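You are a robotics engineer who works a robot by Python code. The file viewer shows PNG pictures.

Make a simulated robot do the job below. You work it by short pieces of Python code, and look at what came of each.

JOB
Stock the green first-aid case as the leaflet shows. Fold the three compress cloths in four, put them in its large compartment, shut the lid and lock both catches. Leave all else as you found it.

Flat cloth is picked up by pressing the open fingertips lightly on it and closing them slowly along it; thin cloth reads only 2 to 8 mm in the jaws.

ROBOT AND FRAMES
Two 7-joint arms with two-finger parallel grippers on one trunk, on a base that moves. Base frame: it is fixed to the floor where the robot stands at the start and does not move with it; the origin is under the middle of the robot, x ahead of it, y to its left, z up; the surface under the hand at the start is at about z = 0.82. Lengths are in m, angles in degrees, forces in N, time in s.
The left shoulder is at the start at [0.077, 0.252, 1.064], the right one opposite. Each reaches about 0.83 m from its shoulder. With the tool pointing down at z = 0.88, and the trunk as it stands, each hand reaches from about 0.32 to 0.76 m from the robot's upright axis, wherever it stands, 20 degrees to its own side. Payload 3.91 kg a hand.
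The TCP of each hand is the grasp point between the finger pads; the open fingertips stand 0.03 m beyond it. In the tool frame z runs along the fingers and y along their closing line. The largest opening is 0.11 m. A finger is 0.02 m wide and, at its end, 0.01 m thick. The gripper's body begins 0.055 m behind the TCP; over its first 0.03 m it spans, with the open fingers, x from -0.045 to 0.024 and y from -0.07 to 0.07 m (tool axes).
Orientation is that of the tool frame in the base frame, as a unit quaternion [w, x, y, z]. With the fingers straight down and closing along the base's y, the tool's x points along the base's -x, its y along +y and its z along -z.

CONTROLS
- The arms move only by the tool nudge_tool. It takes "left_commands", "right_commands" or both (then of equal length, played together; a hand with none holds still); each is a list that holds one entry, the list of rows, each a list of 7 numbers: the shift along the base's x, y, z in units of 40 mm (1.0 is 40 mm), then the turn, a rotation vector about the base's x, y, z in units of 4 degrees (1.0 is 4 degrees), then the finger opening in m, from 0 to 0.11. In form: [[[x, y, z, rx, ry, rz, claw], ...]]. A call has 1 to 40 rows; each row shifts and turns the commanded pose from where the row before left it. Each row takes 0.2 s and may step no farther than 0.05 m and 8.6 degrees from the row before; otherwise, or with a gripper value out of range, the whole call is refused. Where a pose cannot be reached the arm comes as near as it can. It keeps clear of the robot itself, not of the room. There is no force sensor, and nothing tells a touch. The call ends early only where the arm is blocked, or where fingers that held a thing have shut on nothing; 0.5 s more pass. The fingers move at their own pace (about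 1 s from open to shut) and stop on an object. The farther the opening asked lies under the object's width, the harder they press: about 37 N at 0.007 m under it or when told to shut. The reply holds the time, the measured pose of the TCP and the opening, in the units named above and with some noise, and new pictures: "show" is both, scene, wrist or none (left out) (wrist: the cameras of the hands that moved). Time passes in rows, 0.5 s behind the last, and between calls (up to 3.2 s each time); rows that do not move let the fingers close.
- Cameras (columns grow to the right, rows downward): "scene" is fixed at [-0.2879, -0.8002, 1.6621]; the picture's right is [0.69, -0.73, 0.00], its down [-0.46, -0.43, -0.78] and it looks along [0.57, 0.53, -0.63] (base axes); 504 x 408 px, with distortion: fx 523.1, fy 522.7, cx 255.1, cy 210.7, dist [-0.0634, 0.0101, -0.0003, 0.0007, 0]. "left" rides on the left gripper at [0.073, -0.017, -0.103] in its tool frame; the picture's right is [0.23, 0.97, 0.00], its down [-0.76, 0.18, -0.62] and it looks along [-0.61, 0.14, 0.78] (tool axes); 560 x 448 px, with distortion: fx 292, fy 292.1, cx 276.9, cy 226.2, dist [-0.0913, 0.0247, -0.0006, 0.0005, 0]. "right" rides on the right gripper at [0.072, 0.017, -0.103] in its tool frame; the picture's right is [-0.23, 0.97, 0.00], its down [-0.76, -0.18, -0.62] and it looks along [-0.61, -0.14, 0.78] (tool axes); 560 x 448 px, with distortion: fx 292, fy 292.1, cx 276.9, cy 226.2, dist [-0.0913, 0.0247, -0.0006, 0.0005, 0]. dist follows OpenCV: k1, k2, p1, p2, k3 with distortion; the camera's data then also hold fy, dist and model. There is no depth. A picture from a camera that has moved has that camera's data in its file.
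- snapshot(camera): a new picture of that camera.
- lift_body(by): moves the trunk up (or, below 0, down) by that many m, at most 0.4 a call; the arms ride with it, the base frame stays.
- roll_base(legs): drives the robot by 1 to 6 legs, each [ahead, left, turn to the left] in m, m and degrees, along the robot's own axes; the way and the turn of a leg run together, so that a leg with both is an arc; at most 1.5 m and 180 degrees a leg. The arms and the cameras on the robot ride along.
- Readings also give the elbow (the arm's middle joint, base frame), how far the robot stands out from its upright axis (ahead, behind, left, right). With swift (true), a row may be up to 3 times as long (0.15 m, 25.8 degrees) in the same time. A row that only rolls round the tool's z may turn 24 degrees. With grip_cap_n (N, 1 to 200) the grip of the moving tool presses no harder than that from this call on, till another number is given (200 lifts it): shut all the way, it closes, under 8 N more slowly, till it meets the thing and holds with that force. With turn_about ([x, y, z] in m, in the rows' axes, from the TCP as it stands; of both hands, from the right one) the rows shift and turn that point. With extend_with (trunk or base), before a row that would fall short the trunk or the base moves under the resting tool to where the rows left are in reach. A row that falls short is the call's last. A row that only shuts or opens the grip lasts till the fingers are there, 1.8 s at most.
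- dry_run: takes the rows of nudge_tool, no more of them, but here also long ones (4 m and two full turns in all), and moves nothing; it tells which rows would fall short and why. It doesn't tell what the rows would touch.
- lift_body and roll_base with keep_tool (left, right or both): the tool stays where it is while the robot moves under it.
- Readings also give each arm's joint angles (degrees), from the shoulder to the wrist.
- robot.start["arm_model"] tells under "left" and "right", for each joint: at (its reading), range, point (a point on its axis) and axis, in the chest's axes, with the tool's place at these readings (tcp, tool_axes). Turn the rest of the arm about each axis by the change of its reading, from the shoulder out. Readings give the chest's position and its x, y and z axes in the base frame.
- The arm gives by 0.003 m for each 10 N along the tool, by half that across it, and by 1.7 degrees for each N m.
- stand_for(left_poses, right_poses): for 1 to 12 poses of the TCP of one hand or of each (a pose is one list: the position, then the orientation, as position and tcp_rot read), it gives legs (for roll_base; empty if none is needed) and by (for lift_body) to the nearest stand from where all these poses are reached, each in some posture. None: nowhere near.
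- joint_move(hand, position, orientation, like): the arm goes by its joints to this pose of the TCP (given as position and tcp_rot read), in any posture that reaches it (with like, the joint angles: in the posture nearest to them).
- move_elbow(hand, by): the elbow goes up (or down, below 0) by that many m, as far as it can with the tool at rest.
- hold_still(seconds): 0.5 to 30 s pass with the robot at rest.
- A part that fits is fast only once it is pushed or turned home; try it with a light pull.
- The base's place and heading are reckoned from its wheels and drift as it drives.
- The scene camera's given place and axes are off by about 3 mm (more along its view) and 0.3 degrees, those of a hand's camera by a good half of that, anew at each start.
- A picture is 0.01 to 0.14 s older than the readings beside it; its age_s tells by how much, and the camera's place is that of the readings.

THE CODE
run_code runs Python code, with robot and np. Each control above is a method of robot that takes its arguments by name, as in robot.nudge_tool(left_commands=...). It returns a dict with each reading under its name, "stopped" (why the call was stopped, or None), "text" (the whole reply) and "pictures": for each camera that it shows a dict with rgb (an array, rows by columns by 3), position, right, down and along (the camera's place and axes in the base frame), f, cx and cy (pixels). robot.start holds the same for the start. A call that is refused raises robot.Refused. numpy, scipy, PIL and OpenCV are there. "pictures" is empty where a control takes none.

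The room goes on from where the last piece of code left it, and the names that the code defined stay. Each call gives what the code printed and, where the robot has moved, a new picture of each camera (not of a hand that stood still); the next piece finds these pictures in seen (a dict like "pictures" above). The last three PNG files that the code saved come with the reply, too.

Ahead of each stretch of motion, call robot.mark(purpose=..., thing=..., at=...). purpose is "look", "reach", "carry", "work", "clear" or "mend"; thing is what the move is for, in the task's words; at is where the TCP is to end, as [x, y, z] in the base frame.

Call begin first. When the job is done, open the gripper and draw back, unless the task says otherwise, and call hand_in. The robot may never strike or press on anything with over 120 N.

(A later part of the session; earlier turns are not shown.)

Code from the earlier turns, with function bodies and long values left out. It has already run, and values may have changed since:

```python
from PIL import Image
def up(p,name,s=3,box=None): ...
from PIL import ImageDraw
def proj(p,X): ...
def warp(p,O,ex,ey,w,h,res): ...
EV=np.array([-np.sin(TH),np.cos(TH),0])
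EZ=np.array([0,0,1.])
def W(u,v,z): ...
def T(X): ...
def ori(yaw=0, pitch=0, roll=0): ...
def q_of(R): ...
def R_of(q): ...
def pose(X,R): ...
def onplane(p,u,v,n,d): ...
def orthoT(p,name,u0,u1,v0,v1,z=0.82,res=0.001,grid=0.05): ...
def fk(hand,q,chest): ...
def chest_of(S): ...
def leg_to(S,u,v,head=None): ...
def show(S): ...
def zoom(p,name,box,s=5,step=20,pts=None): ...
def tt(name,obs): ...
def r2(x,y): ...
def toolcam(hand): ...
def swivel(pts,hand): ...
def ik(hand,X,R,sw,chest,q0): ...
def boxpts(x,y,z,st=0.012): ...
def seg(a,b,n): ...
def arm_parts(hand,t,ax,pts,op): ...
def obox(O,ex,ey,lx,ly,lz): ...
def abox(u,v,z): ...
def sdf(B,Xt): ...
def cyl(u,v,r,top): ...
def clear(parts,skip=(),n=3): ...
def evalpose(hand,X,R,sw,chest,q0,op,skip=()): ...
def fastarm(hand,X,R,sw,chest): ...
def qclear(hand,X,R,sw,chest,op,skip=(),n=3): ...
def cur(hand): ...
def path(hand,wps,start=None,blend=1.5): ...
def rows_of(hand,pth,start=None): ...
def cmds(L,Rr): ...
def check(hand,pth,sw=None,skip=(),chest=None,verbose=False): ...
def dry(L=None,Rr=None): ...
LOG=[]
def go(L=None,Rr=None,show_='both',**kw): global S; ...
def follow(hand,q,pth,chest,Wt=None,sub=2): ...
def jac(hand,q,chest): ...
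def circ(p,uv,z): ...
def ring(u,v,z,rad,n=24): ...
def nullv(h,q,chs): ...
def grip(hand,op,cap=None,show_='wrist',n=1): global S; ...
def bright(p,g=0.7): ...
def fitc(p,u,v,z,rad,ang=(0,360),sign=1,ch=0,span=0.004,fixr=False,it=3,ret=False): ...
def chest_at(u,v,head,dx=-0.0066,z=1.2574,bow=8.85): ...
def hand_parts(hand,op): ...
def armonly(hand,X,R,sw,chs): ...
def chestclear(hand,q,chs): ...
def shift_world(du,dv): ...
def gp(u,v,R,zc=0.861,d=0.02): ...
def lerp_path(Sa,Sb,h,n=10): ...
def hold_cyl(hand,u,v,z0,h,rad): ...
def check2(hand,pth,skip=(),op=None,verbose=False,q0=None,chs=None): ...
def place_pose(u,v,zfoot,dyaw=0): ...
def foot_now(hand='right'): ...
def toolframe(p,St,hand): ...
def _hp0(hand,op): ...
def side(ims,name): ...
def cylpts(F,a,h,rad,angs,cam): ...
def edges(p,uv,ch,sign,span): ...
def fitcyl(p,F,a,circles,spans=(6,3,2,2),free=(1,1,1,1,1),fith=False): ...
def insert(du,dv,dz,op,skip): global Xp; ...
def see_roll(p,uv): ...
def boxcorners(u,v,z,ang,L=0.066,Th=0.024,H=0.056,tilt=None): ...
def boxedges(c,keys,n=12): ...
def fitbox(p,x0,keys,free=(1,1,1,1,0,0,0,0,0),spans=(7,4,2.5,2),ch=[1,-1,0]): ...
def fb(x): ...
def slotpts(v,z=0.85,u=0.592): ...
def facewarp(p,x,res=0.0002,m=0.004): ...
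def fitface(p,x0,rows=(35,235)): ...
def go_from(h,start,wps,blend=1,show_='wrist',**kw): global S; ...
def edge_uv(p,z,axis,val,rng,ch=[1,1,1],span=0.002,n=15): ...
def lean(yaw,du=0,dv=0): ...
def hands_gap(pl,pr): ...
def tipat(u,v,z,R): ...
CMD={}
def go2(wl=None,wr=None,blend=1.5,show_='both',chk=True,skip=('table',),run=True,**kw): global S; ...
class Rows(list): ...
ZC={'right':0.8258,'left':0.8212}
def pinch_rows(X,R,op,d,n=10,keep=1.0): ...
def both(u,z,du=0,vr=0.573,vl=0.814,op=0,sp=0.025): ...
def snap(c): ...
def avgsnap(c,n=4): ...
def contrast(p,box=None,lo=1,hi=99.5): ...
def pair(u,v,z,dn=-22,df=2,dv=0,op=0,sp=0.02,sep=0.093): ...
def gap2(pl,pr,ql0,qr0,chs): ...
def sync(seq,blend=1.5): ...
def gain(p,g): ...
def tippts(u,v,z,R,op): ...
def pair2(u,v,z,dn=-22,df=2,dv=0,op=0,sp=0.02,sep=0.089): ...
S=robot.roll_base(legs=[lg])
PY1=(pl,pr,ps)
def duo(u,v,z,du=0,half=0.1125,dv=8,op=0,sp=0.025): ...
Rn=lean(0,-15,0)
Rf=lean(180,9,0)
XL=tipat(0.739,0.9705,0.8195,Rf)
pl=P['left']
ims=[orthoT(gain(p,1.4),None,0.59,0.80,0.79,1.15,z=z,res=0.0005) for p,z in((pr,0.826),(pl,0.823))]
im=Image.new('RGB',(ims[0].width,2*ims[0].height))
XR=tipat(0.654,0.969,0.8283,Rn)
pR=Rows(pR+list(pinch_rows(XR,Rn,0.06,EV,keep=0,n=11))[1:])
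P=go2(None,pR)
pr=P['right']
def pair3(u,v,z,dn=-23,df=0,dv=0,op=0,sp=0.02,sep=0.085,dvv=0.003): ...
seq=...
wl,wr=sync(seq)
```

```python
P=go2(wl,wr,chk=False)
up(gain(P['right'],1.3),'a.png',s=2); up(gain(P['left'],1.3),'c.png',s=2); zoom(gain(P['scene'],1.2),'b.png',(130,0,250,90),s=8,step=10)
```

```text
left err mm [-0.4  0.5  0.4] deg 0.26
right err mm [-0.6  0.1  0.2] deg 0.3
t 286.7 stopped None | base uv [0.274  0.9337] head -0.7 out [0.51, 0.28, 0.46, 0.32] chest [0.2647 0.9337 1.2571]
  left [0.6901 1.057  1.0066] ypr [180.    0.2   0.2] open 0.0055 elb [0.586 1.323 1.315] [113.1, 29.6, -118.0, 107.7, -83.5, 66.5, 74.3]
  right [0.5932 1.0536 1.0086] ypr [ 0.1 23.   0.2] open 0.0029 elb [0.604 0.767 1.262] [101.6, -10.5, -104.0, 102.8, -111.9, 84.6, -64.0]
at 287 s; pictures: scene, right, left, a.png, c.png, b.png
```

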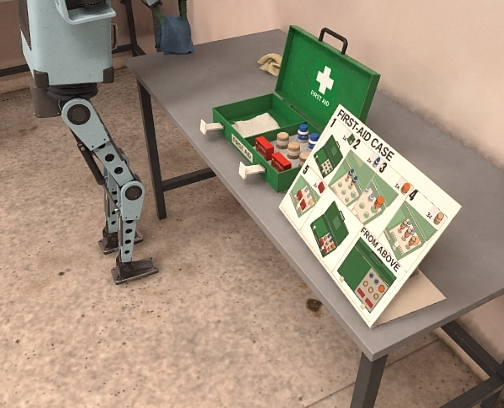

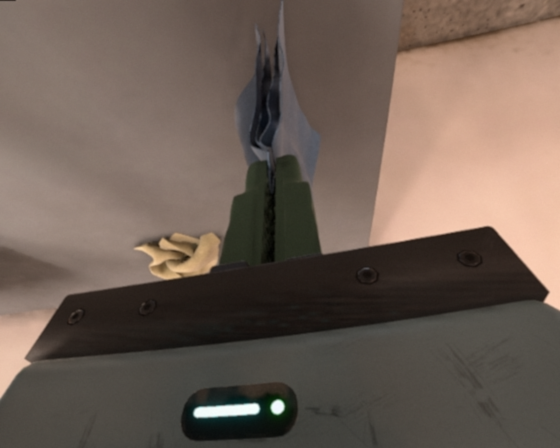

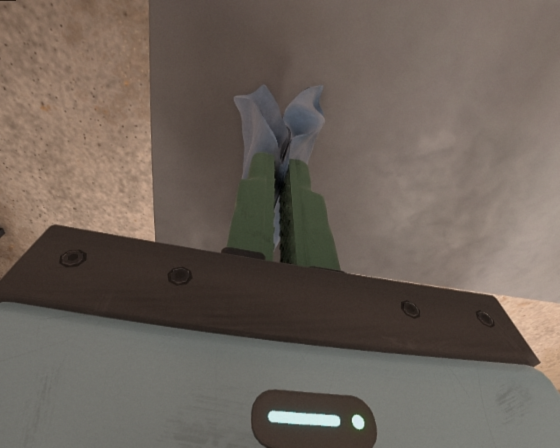

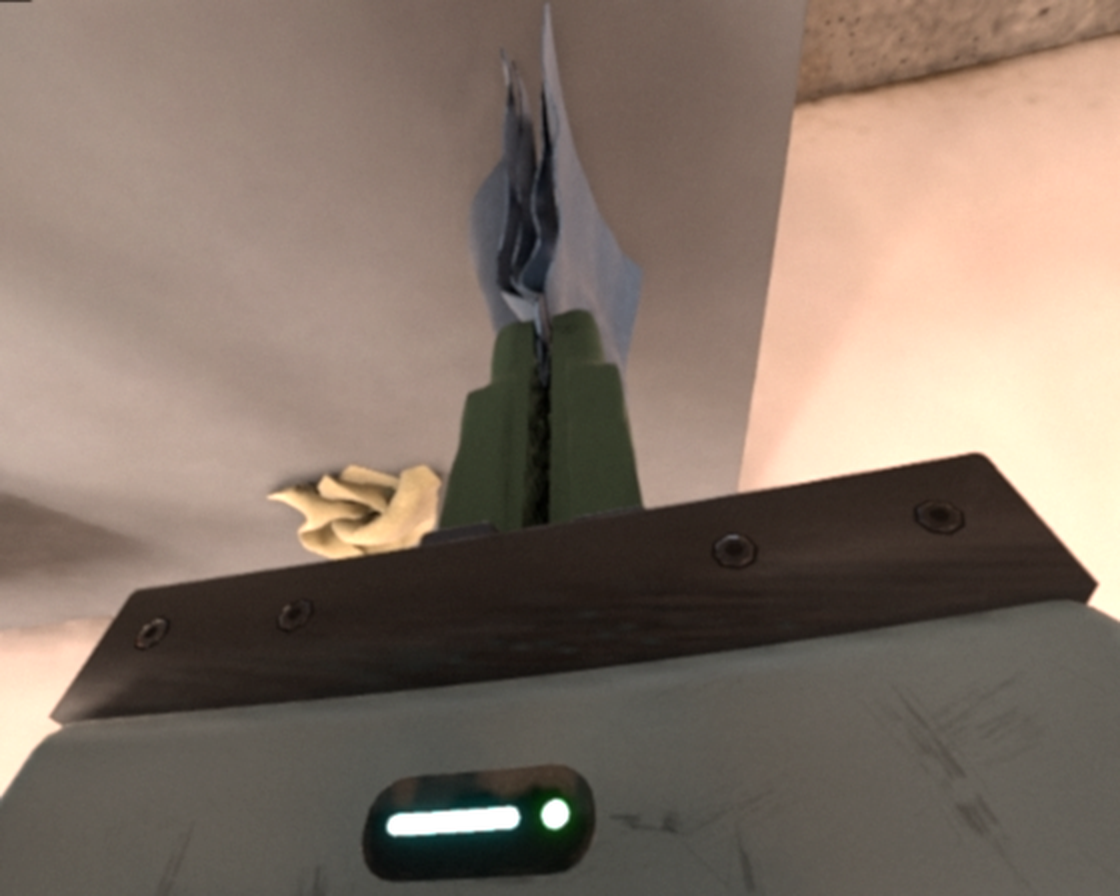

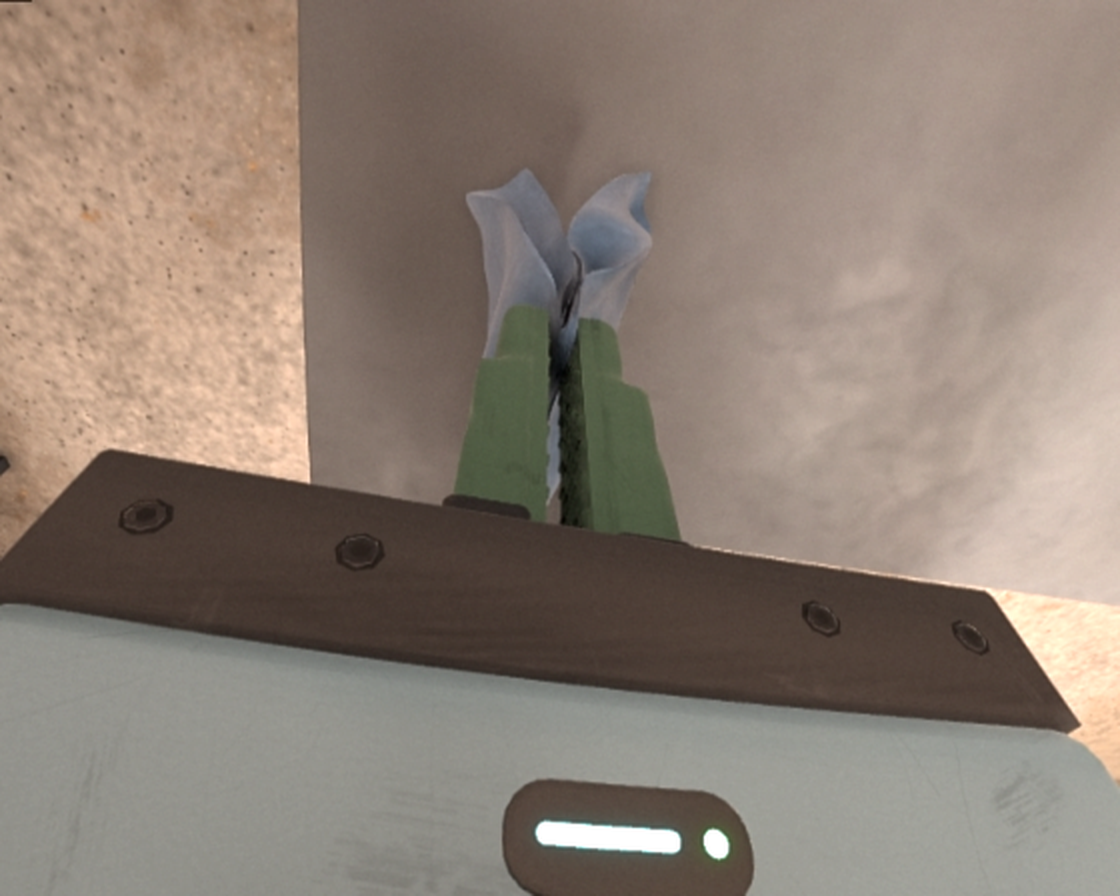

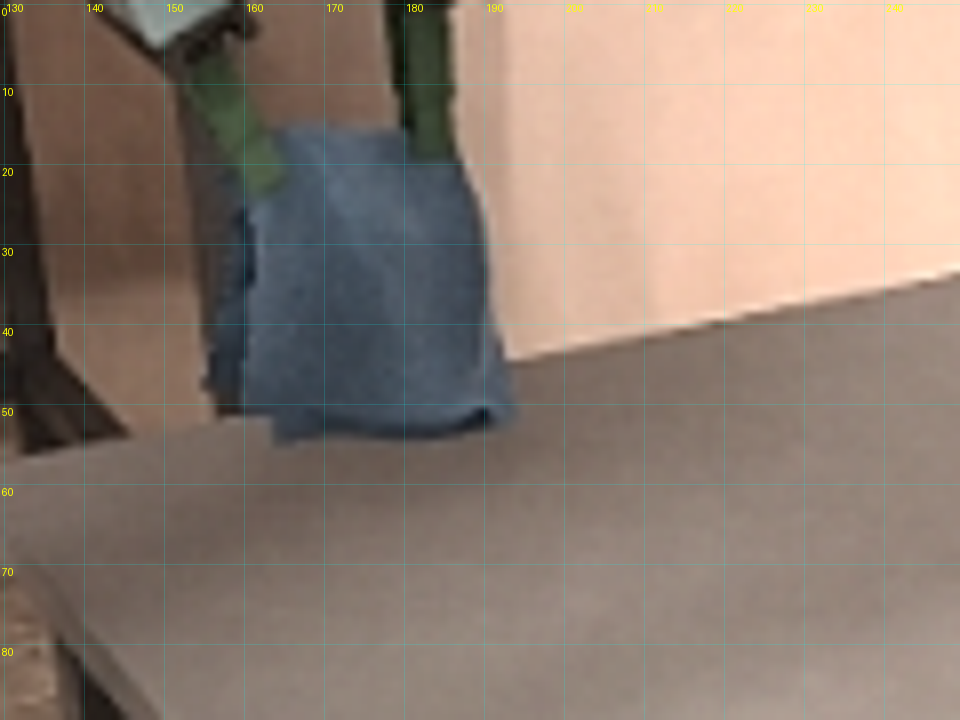

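```python
lg=leg_to(S,0.281,0.432); print(lg)
robot.mark(purpose='carry',thing='blue compress cloth to the large compartment',at=[float(x) for x in W(0.60,0.555,1.008)])
S=robot.roll_base(legs=[lg]); CMD.clear(); show(S); print(S['stopped'])
```

```text
[0.010053571491615062, -0.5016161875643267, 0.6999999999999993]
t 291.9 stopped None | base uv [0.2814 0.4314] head 0.1 out [0.51, 0.28, 0.46, 0.32] chest [0.269  0.4381 1.2572]
  left [0.6928 0.5667 1.0061] ypr [-179.3    0.2    0.1] open 0.0055 elb [0.586 0.83  1.315] [113.1, 29.4, -118.0, 107.5, -83.5, 66.6, 74.3]
  right [0.596  0.5619 1.009 ] ypr [ 0.9 23.   0.2] open 0.0029 elb [0.611 0.275 1.262] [101.6, -10.4, -104.0, 102.9, -111.9, 84.6, -64.0]
None
at 292 s; pictures: scene, right, left
```

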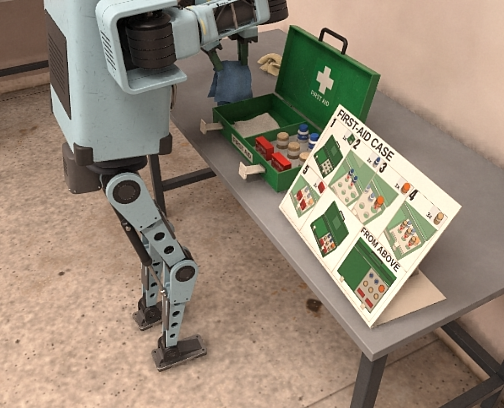

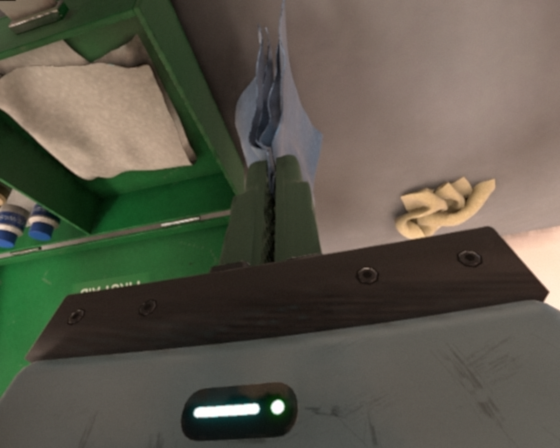

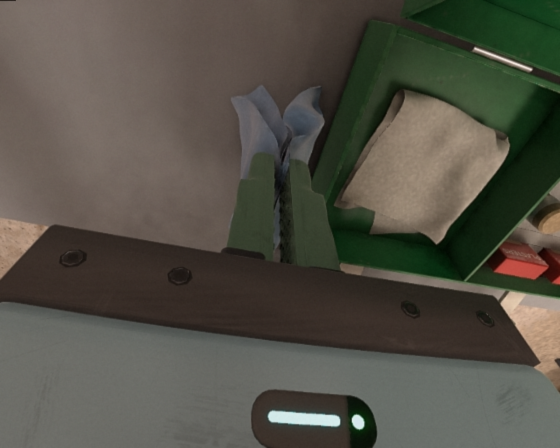

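```python
pl=avgsnap('left'); pr=avgsnap('right'); ps=avgsnap('scene',6)
PY2=(pl,pr,ps)
side([orthoT(gain(p,1.5),None,0.52,0.84,0.26,0.58,z=z,res=0.0006) for p,z in((pr,0.883),(pl,0.881))],'a.png')
q=LOG[-5]['pictures'] if False else None
tt('white fold near',[(pl,437,243),(pr,0,104)]); tt('white far left',[(pl,403,89.5),(pr,190,165)]); tt('white fold far',[(pl,508,140),(pr,92,180)])
zoom(gain(ps,1.2),'b.png',(185,35,305,145),s=8,step=10)
```

```text
white fold near [0.5904 0.344  0.8597] [0.0012, 0.0012]
white far left [0.731  0.4521 0.8363] [0.0067, 0.0067]
white fold far [0.717  0.3251 0.8373] [0.0042, 0.0042]
at 292 s; pictures: a.png, b.png
```

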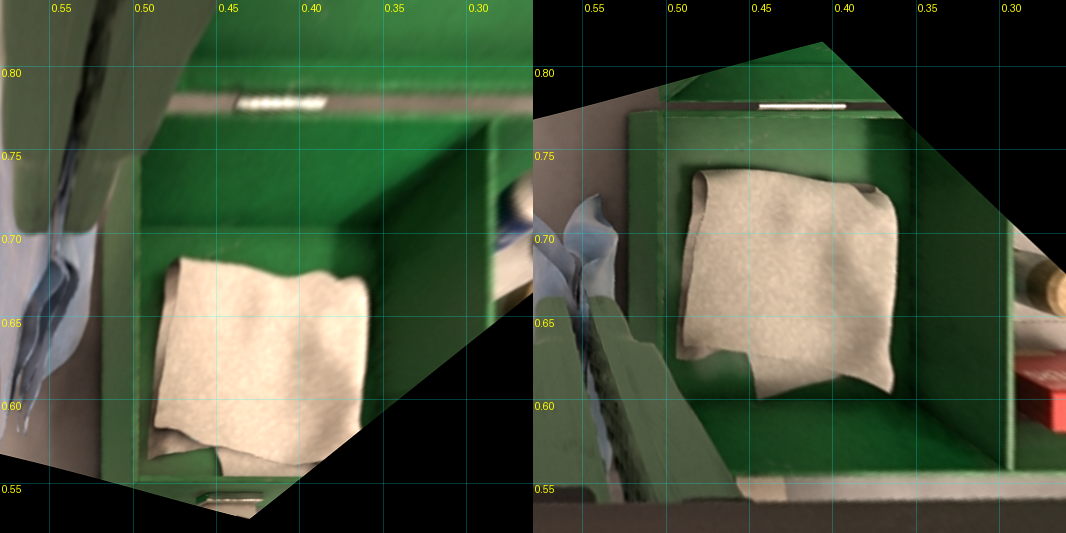

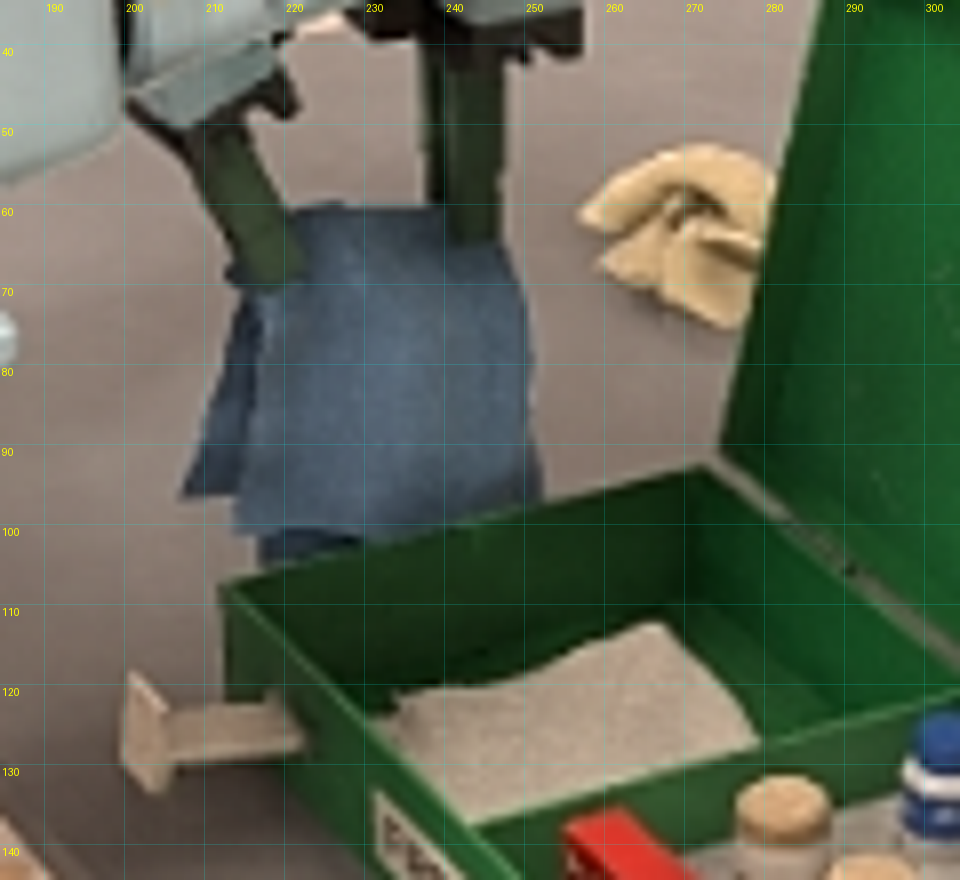

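```python
shift_world(-0.0065,-0.008)
uc=0.653; kw=dict(dn=-24,df=-1)
seq=[pair3(0.648,0.54,0.125,sp=0.018,**kw),pair3(0.649,0.507,0.095,sp=0.016,**kw),pair3(0.651,0.452,0.084,sp=0.016,dv=-3,**kw),pair3(uc,0.412,0.062,dv=-8,sp=0.014,**kw),pair3(uc,0.376,0.036,dv=-13,sp=0.012,**kw)]
wl,wr=sync(seq)
go2(wl,wr,run=False)
pL=path('left',wl,start=cur('left')); _=check2('left',pL[:12],skip=('table',))
```

```text
left rows 18 end sw 24 limit margins [57.  9. 26. 37. 75. 41. 89.] min clear [((0.006, 'cam', 'lid'), 16), ((0.006, 'cam', 'lid'), 17), ((0.008, 'cam', 'lid'), 15)]
right rows 18 end sw 17 limit margins [ 69.  13.  20.  16.  13.  31. 109.] min clear [((0.032, 'fing', 'wallF'), 16), ((0.032, 'fing', 'wallF'), 17), ((0.032, 'fing', 'wallL'), 7)]
hands gap (0.029, 'body', 'body') at 16 end (0.029, 'body', 'body')
every row is in reach
left rows 12 end sw 24 limit margins [57. 24. 28. 37. 75. 47. 89.] min clear [((0.015, 'cam', 'lid'), 11), ((0.017, 'cam', 'lid'), 10), ((0.019, 'cam', 'lid'), 9)]
at 292 s; pictures: scene
```

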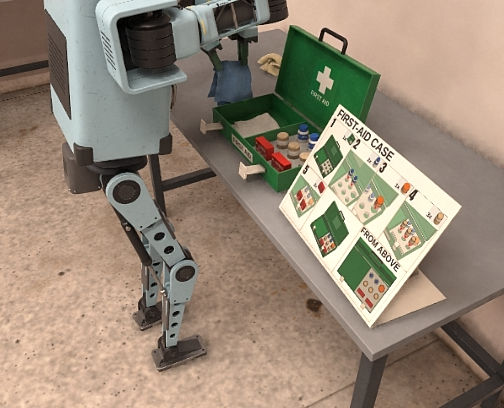

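```python
robot.mark(purpose='carry',thing='blue compress cloth into the large compartment',at=[float(x) for x in wr[-1][0]])
P=go2(wl,wr,chk=False)
up(gain(P['right'],1.3),'a.png',s=2); up(gain(P['left'],1.4),'c.png',s=2)
```

```text
left err mm [ 0.1  0.1 -0. ] deg 0.34
right err mm [-0.  -0.8 -0.5] deg 0.37
t 295.9 stopped None | base uv [0.2813 0.4313] head 0.1 out [0.51, 0.28, 0.32, 0.45] chest [0.269  0.4376 1.2572]
  left [0.6951 0.3709 0.8864] ypr [-179.9   -1.   -12.7] open 0.0055 elb [0.605 0.59  1.212] [93.9, -13.0, -119.7, 65.5, -85.9, 74.3, 79.3]
  right [0.5984 0.3671 0.888 ] ypr [-3.2 23.8 13.7] open 0.0029 elb [0.596 0.066 1.204] [92.8, 25.3, -126.2, 127.9, -150.8, 64.4, -54.8]
at 296 s; pictures: scene, right, left, a.png, c.png
```

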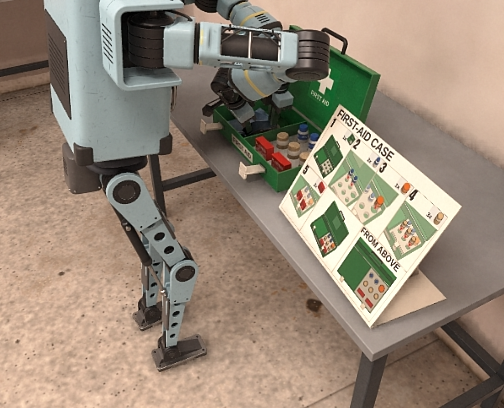

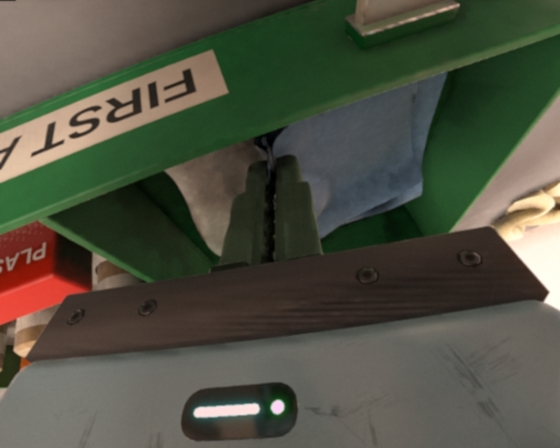

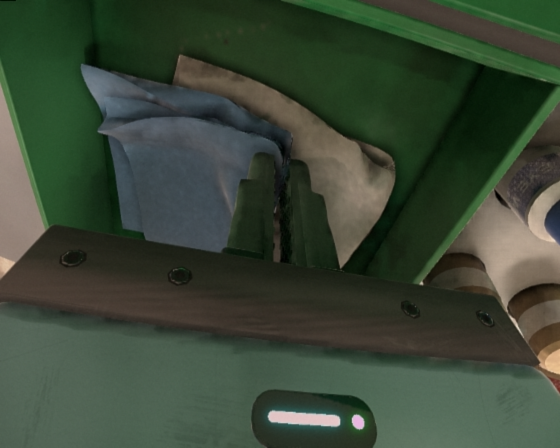

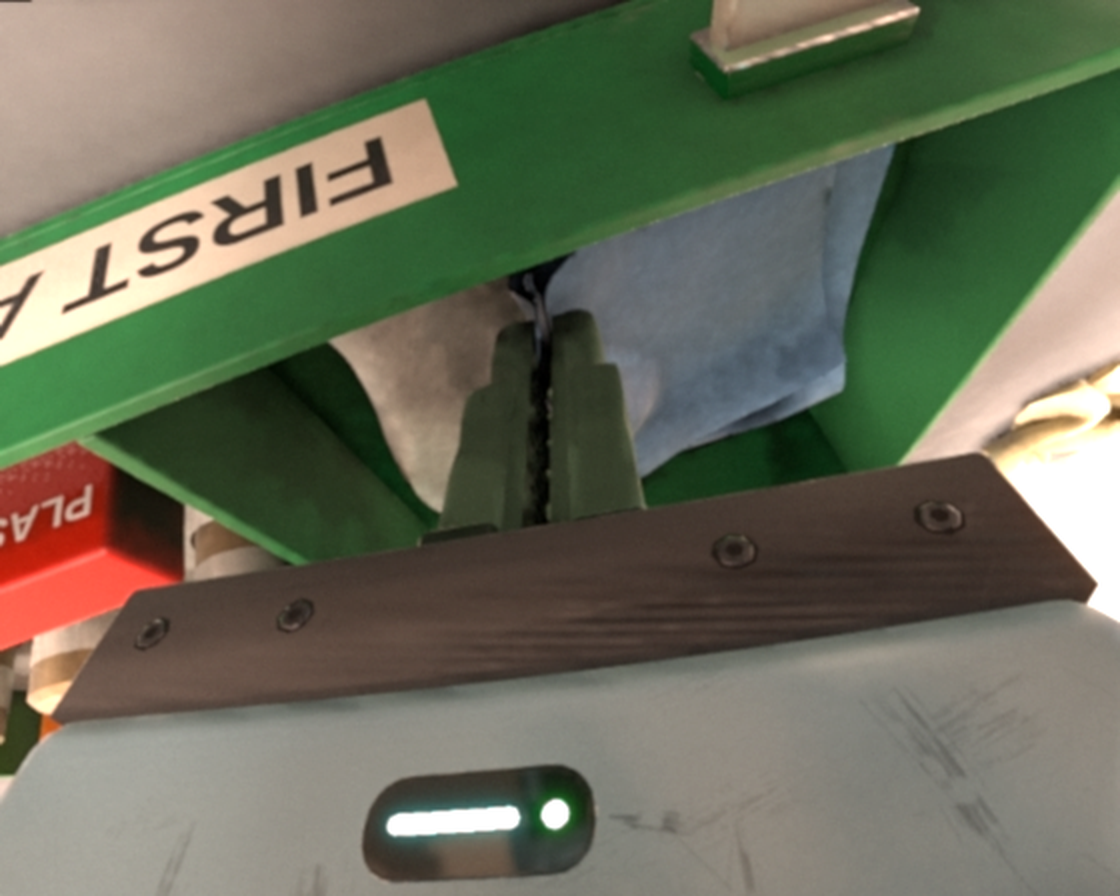

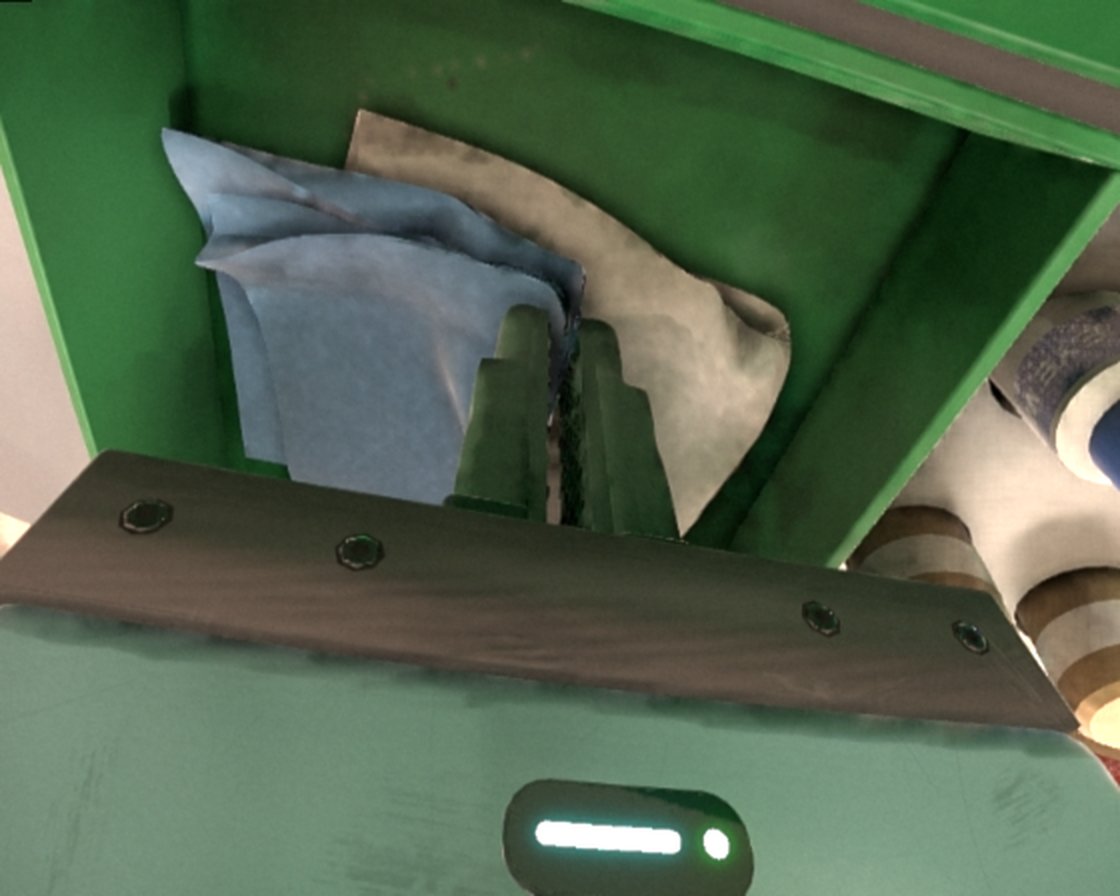

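```python
seq=[pair3(uc,0.371,0.036,dv=-13,sp=0.006,**kw),tuple(w+(3,) for w in pair3(uc,0.369,0.039,dv=-13,op=0.026,sp=0.012,**kw)),pair3(uc,0.348,0.048,dv=-10,op=0.028,sp=0.008,**kw),pair3(uc,0.345,0.072,dv=-7,op=0.03,sp=0.014,**kw),pair3(uc-0.008,0.40,0.15,dv=0,op=0.05,sp=0.025,dn=-20,df=3,sep=0.105)]
wl,wr=sync(seq)
go2(wl,wr,blend=1.2,run=False)
```

```text
left rows 14 end sw 18 limit margins [65.  8. 27. 59. 78. 40. 92.] min clear [((0.006, 'cam', 'lid'), 0), ((0.006, 'cam', 'lid'), 1), ((0.006, 'cam', 'lid'), 2)]
right rows 14 end sw 19 limit margins [ 61.  37.  20.  10.  13.  37. 113.] min clear [((0.024, 'fing', 'div'), 6), ((0.024, 'fing', 'div'), 7), ((0.026, 'fing', 'div'), 8)]
hands gap (0.029, 'body', 'body') at 0 end (0.052, 'body', 'body')
every row is in reach
at 296 s; pictures: scene
```

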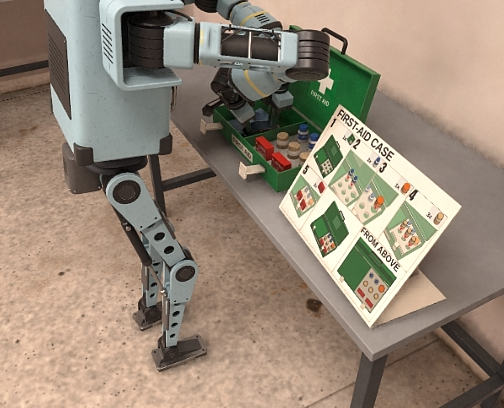

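```python
robot.mark(purpose='clear',thing='blue compress cloth',at=[float(x) for x in wr[-1][0]])
P=go2(wl,wr,blend=1.2,chk=False)
pl=avgsnap('left'); pr=avgsnap('right'); ps=avgsnap('scene',6)
PY3=(pl,pr,ps)
up(gain(pr,1.4),'a.png',s=2); up(gain(pl,1.6),'c.png',s=2)
side([orthoT(gain(p,1.7),None,0.53,0.80,0.27,0.52,z=z,res=0.0005) for p,z in((pr,0.852),(pl,0.85))],'b.png')
```

```text
left err mm [ 0.6 -0.9  0.1] deg 0.21
right err mm [-0.2 -0.7 -0.4] deg 0.31
t 299.3 stopped None | base uv [0.2814 0.4312] head 0.1 out [0.52, 0.28, 0.32, 0.38] chest [0.2693 0.4373 1.2569]
  left [0.6997 0.4006 1.0013] ypr [179.9   3.1  -0.2] open 0.051 elb [0.622 0.683 1.277] [104.6, 3.7, -108.2, 84.4, -79.3, 73.8, 77.7]
  right [0.582  0.3978 1.0036] ypr [ 0.3 20.2 -0. ] open 0.051 elb [0.616 0.13  1.299] [108.8, 14.3, -113.1, 131.4, -114.9, 78.1, -58.3]
at 299 s; pictures: scene, right, left, a.png, c.png, b.png
```

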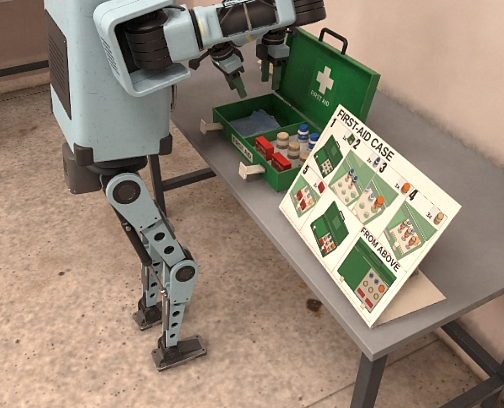

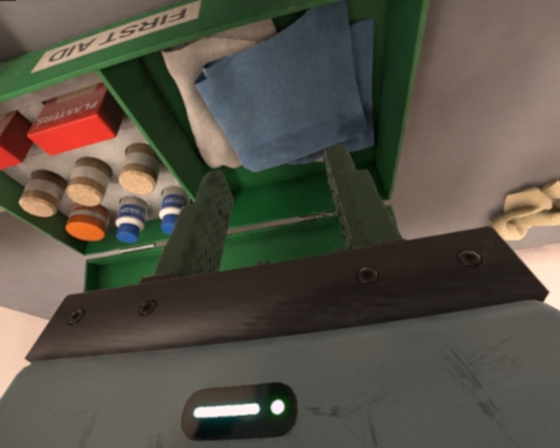

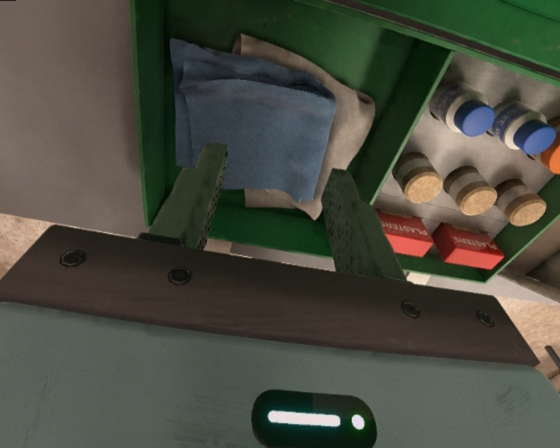

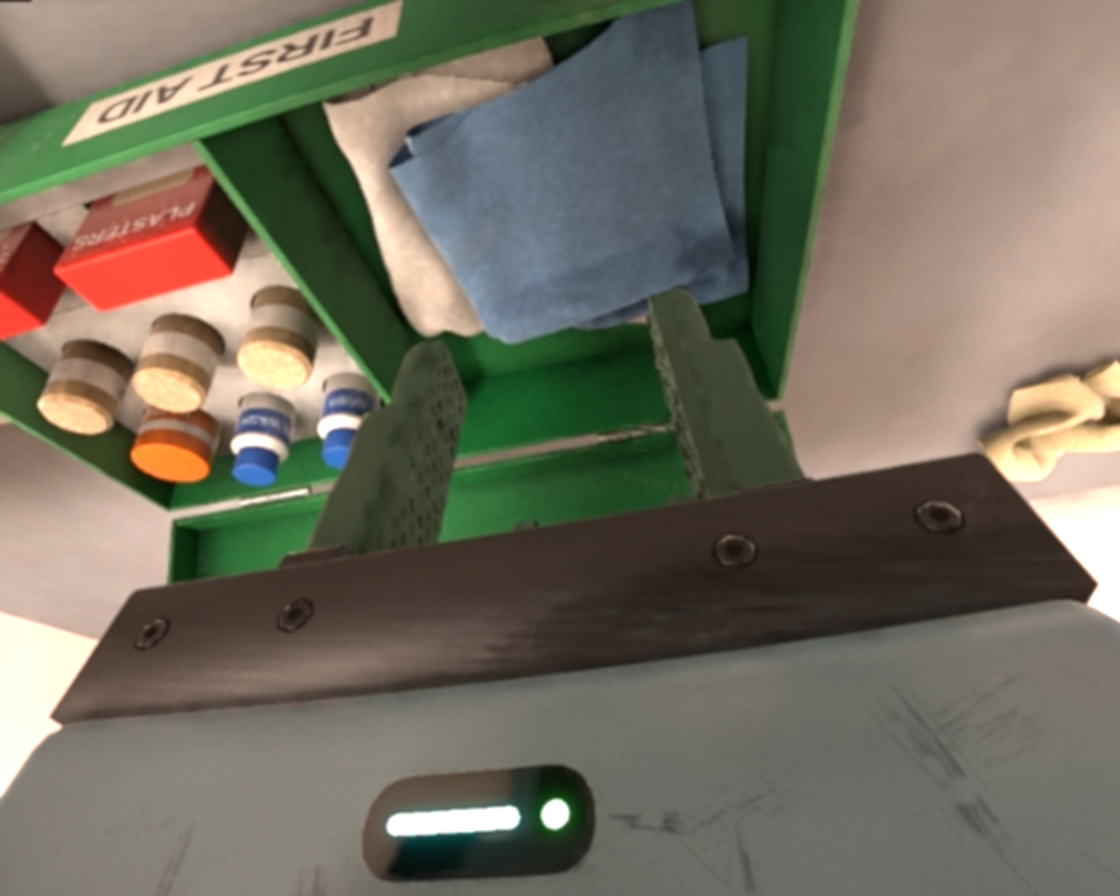

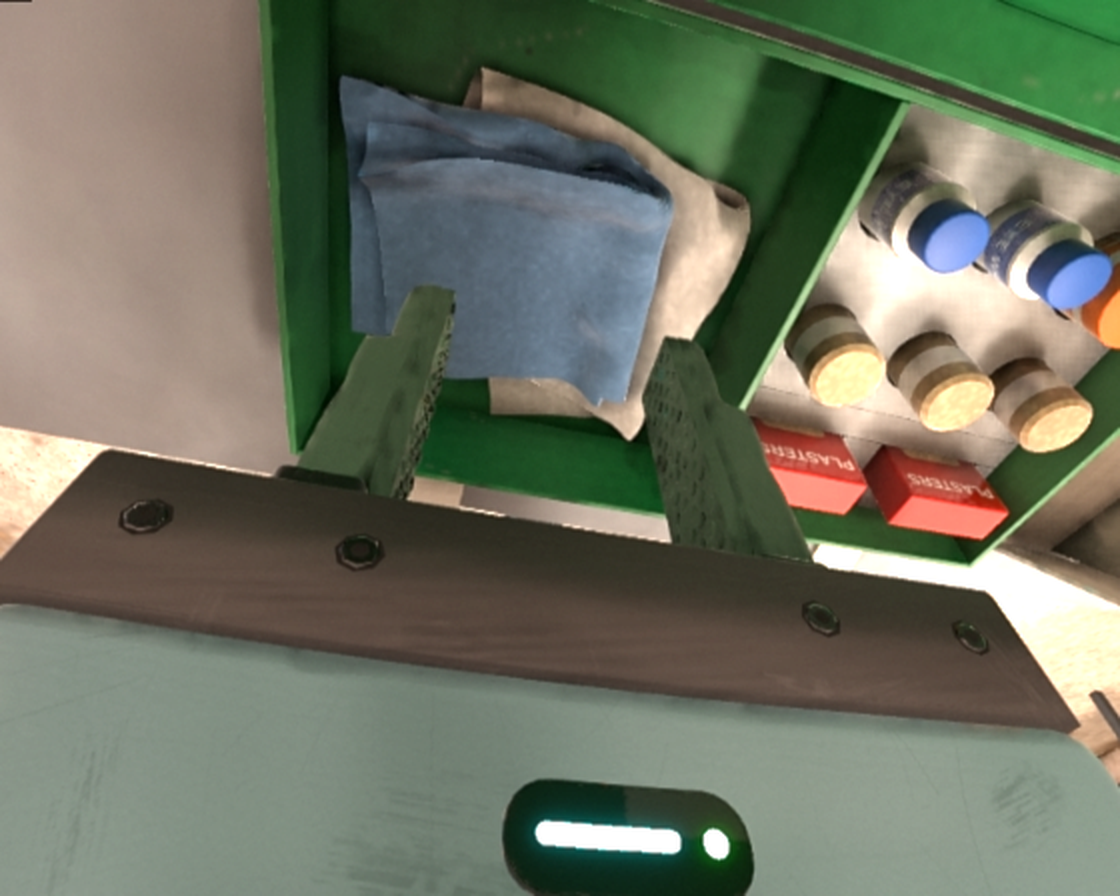

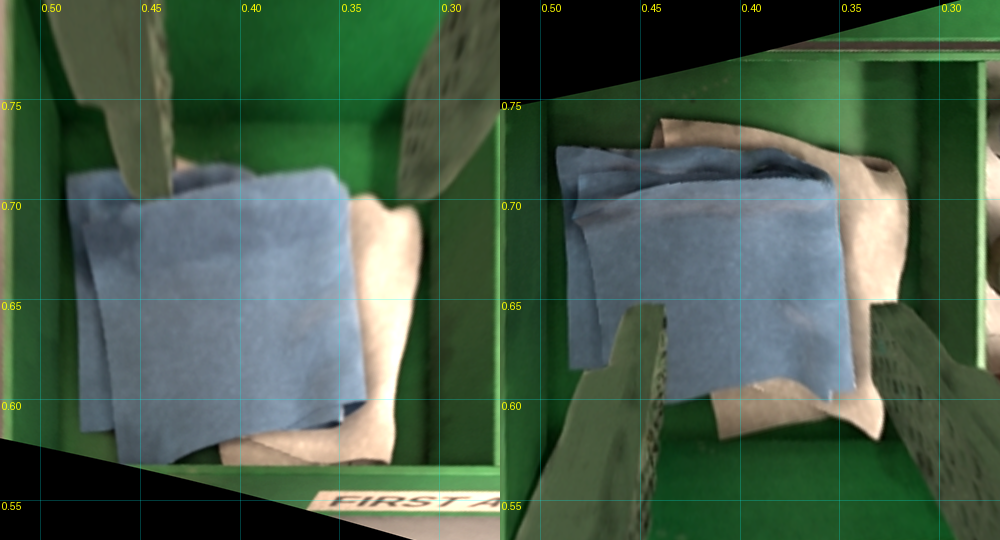

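```python
views=[('PY1',PY1[1]),('PY2',PY2[1]),('L80',LOG[80]['pictures']['right']),('L72',LOG[72]['pictures']['right']),('lift',[s for s in LOG if abs(s['time']-286.7)<0.2][0]['pictures']['right']),('scene',PY1[2])]
ims=[]
for nm,p in views:
    c=proj(p,W(0.95,0.84,0.84)); c=np.ravel(c); x,y=int(c[0]),int(c[1]); r=60 if nm!='scene' else 30
    im=Image.fromarray(gain(p,1.25)['rgb']).crop((x-r,y-int(r*0.7),x+r,y+int(r*0.7))).resize((600,420),Image.BICUBIC)
    if nm!='scene': im=im.rotate(180)
    ImageDraw.Draw(im).text((4,4),nm+' '+str(T(np.array(p['position'])).round(2)),fill=(255,255,0)); ims.append(im)
im=Image.new('RGB',(1200,1260))
for i,a in enumerate(ims): im.paste(a,((i%2)*600,(i//2)*420))
im.save('a.png')
```

```text
at 299 s; pictures: a.png
```

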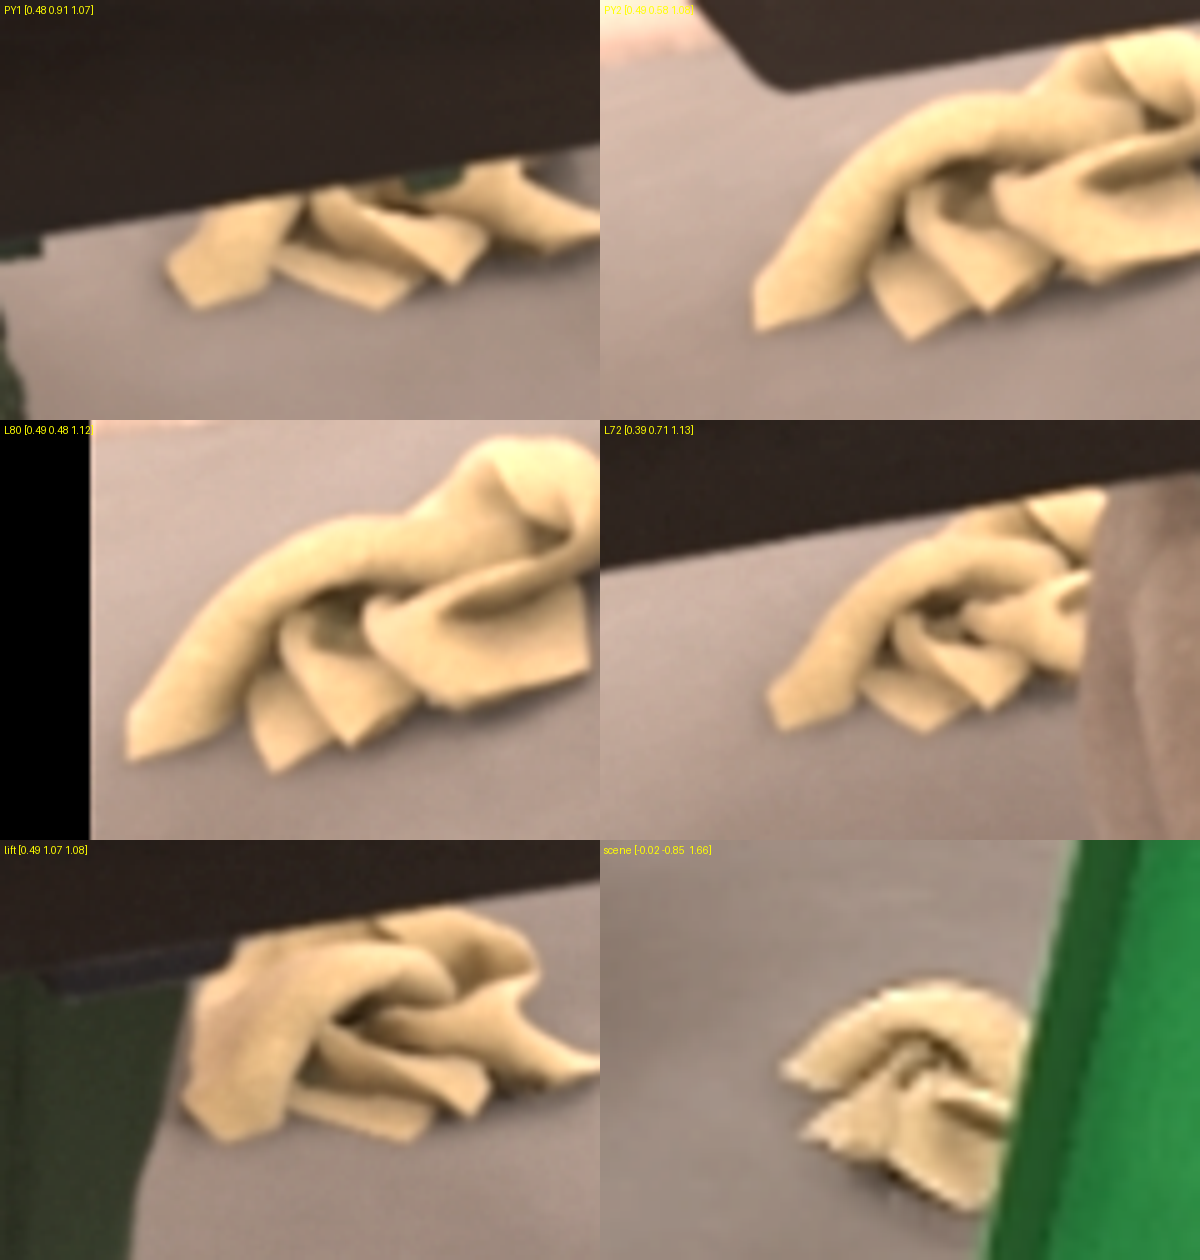

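```python
show(S)
def unrot(nm,x,y):
    p=dict(views)[nm]; c=np.ravel(proj(p,W(0.95,0.84,0.84))); cx,cy=int(c[0]),int(c[1]); r=60 if nm!='scene' else 30; k=600/(2*r)
    if nm!='scene': x,y=600-x,420-y
    return (p,cx-r+x/k-0.5,cy-int(r*0.7)+y/k-0.5)
tt('A',[unrot('PY1',198,308),unrot('PY2',158,330),unrot('L80',130,338),unrot('lift',232,300)])
tt('B',[unrot('PY1',380,308),unrot('PY2',312,340),unrot('L80',275,350),unrot('lift',410,300)])
tt('C',[unrot('PY1',455,283),unrot('PY2',390,310),unrot('L80',350,325),unrot('lift',472,275)])
tt('D',[unrot('L80',587,245),unrot('lift',615,225)])
tt('E',[unrot('PY1',550,250),unrot('PY2',495,282),unrot('L80',450,288),unrot('lift',555,243)])
print(robot.stand_for(left_poses=[list(W(0.88,0.93,0.86))+list(np.roll(ori(0,10).as_quat(),1))],right_poses=[list(W(0.90,0.70,0.86))+list(np.roll(ori(0,10).as_quat(),1))])['text'])
```

```text
t 299.3 stopped None | base uv [0.2814 0.4312] head 0.1 out [0.52, 0.28, 0.32, 0.38] chest [0.2693 0.4373 1.2569]
  left [0.6997 0.4006 1.0013] ypr [179.9   3.1  -0.2] open 0.051 elb [0.622 0.683 1.277] [104.6, 3.7, -108.2, 84.4, -79.3, 73.8, 77.7]
  right [0.582  0.3978 1.0036] ypr [ 0.3 20.2 -0. ] open 0.051 elb [0.616 0.13  1.299] [108.8, 14.3, -113.1, 131.4, -114.9, 78.1, -58.3]
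A [0.9128 0.881  0.8242] [0.0018, 0.0037, 0.0027, 0.0009]
B [0.8911 0.823  0.824 ] [0.0019, 0.0039, 0.0028, 0.0005]
C [0.8926 0.7974 0.828 ] [0.0013, 0.0038, 0.0033, 0.0011]
D [0.9085 0.729  0.8292] [0.0002, 0.0002]
E [0.894  0.7635 0.8329] [0.0016, 0.0049, 0.0033, 0.0017]
legs: [[0.075, 0.225, 0.0]]
by: -0.2
at 299 s; pictures: scene
```

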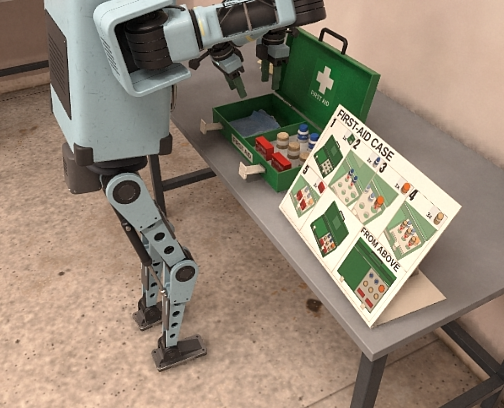

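```python
robot.mark(purpose='reach',thing='crumpled yellow compress cloth',at=[float(x) for x in W(0.90,0.73,0.86)])
S=robot.roll_base(legs=[[0.0,0.14,0.0],[0.06,0.225,0.0]]); CMD.clear(); show(S); print(S['stopped'])
```

```text
t 303.5 stopped None | base uv [0.3421 0.805 ] head 0.1 out [0.52, 0.28, 0.32, 0.39] chest [0.3295 0.8048 1.2569]
  left [0.7594 0.7664 1.0005] ypr [179.8   3.   -0.1] open 0.051 elb [0.684 1.05  1.277] [104.4, 3.8, -108.2, 84.5, -79.4, 73.6, 77.8]
  right [0.6424 0.7643 1.0036] ypr [-0.1 20.2  0.1] open 0.051 elb [0.675 0.497 1.299] [108.8, 14.3, -113.1, 131.3, -114.9, 78.0, -58.4]
None
at 304 s; pictures: scene, right, left
```

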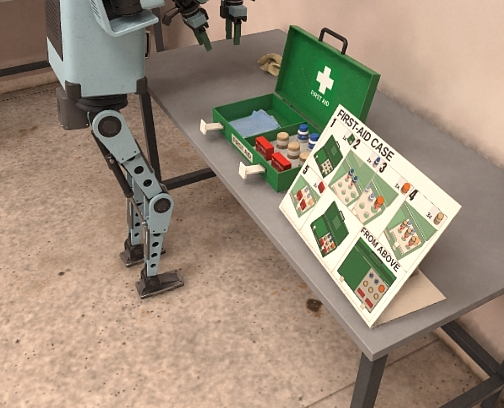

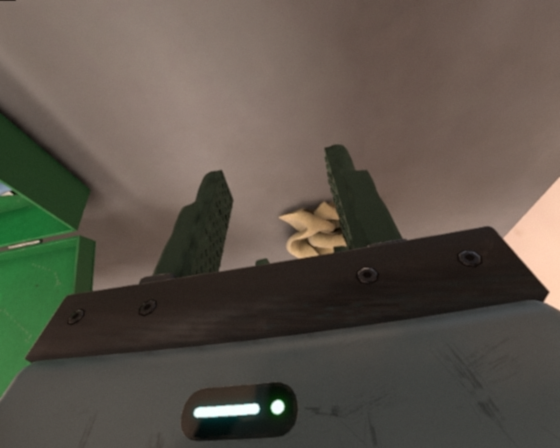

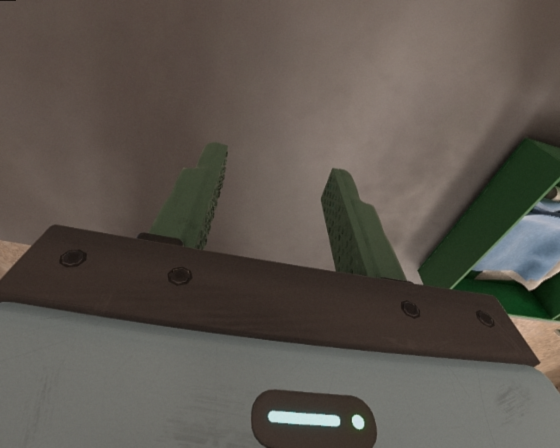

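```python
Rl=ori(15,8); Rr=ori(0,10)
wl=[(W(0.77,0.95,1.02),lean(130,0,3),0.05,0.04),(W(0.80,0.98,1.02),lean(70,-3,3),0.05,0.04),(W(0.855,0.91,1.0),Rl,0.05,0.03)]
wr=[(W(0.66,0.72,1.005),ori(0,18),0.05,0.03),(W(0.77,0.70,1.0),ori(0,13),0.05,0.03),(W(0.855,0.725,0.99),Rr,0.05,0.03)]
wl,wr=sync(list(zip(wl,wr)))
go2(wl,wr,run=False)
```

```text
left rows 24 end sw 17 limit margins [62. 28. 37. 38. 72. 42. 73.] min clear [((0.219, 'body', 'lid'), 0), ((0.242, 'body', 'lid'), 1), ((0.269, 'body', 'lid'), 2)]
right rows 24 end sw 19 limit margins [59. 38. 31. 11. 49. 37. 61.] min clear [((0.11, 'shell', 'lid'), 22), ((0.11, 'shell', 'lid'), 23), ((0.112, 'shell', 'lid'), 21)]
hands gap (0.034, 'body', 'body') at 2 end (0.064, 'body', 'body')
every row is in reach
at 304 s; pictures: scene
```

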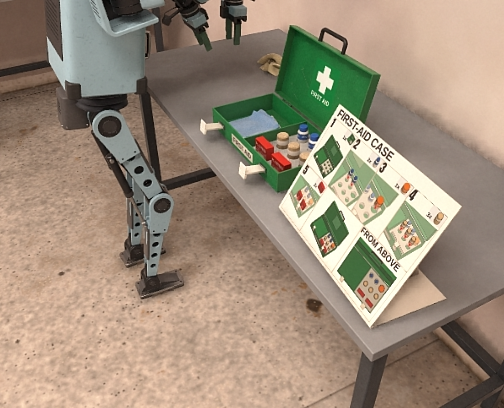

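```python
robot.mark(purpose='reach',thing='corners of the crumpled yellow compress cloth',at=[float(x) for x in wr[-1][0]])
P=go2(wl,wr,chk=False)
pl=avgsnap('left',6); pr=avgsnap('right',6); PY4=(pl,pr)
def rot180(p,box,s):
    im=Image.fromarray(gain(p,1.15)['rgb']).crop(box); return im.resize((int(im.width*s),int(im.height*s)),Image.BICUBIC).rotate(180)
for nm,p in(('a.png',pl),('b.png',pr)):
    c=np.ravel(proj(p,W(0.95,0.81,0.84))); print(c); x,y=int(c[0]),int(c[1])
    zoom(gain(p,1.15),nm,(x-125,y-95,x+125,y+95),s=4.6)
```

```text
left err mm [0.6 0.9 0.3] deg 0.34
right err mm [0.5 0.7 0.5] deg 0.11
t 308.8 stopped None | base uv [0.3422 0.8054] head 0.1 out [0.55, 0.28, 0.42, 0.41] chest [0.3299 0.8059 1.2567]
  left [0.8556 0.9109 1.0003] ypr [14.7  8.1  0. ] open 0.051 elb [0.67  1.154 1.273] [104.1, 21.8, -108.9, 86.6, -92.3, 72.0, -99.5]
  right [0.8555 0.7257 0.9905] ypr [ 0.  10.  -0.1] open 0.051 elb [0.672 0.475 1.276] [104.9, 18.3, -111.9, 85.9, -92.5, 66.6, -111.4]
[141.6519 120.4365]
[374.8329 152.8446]
at 309 s; pictures: scene, right, left, a.png, b.png
```

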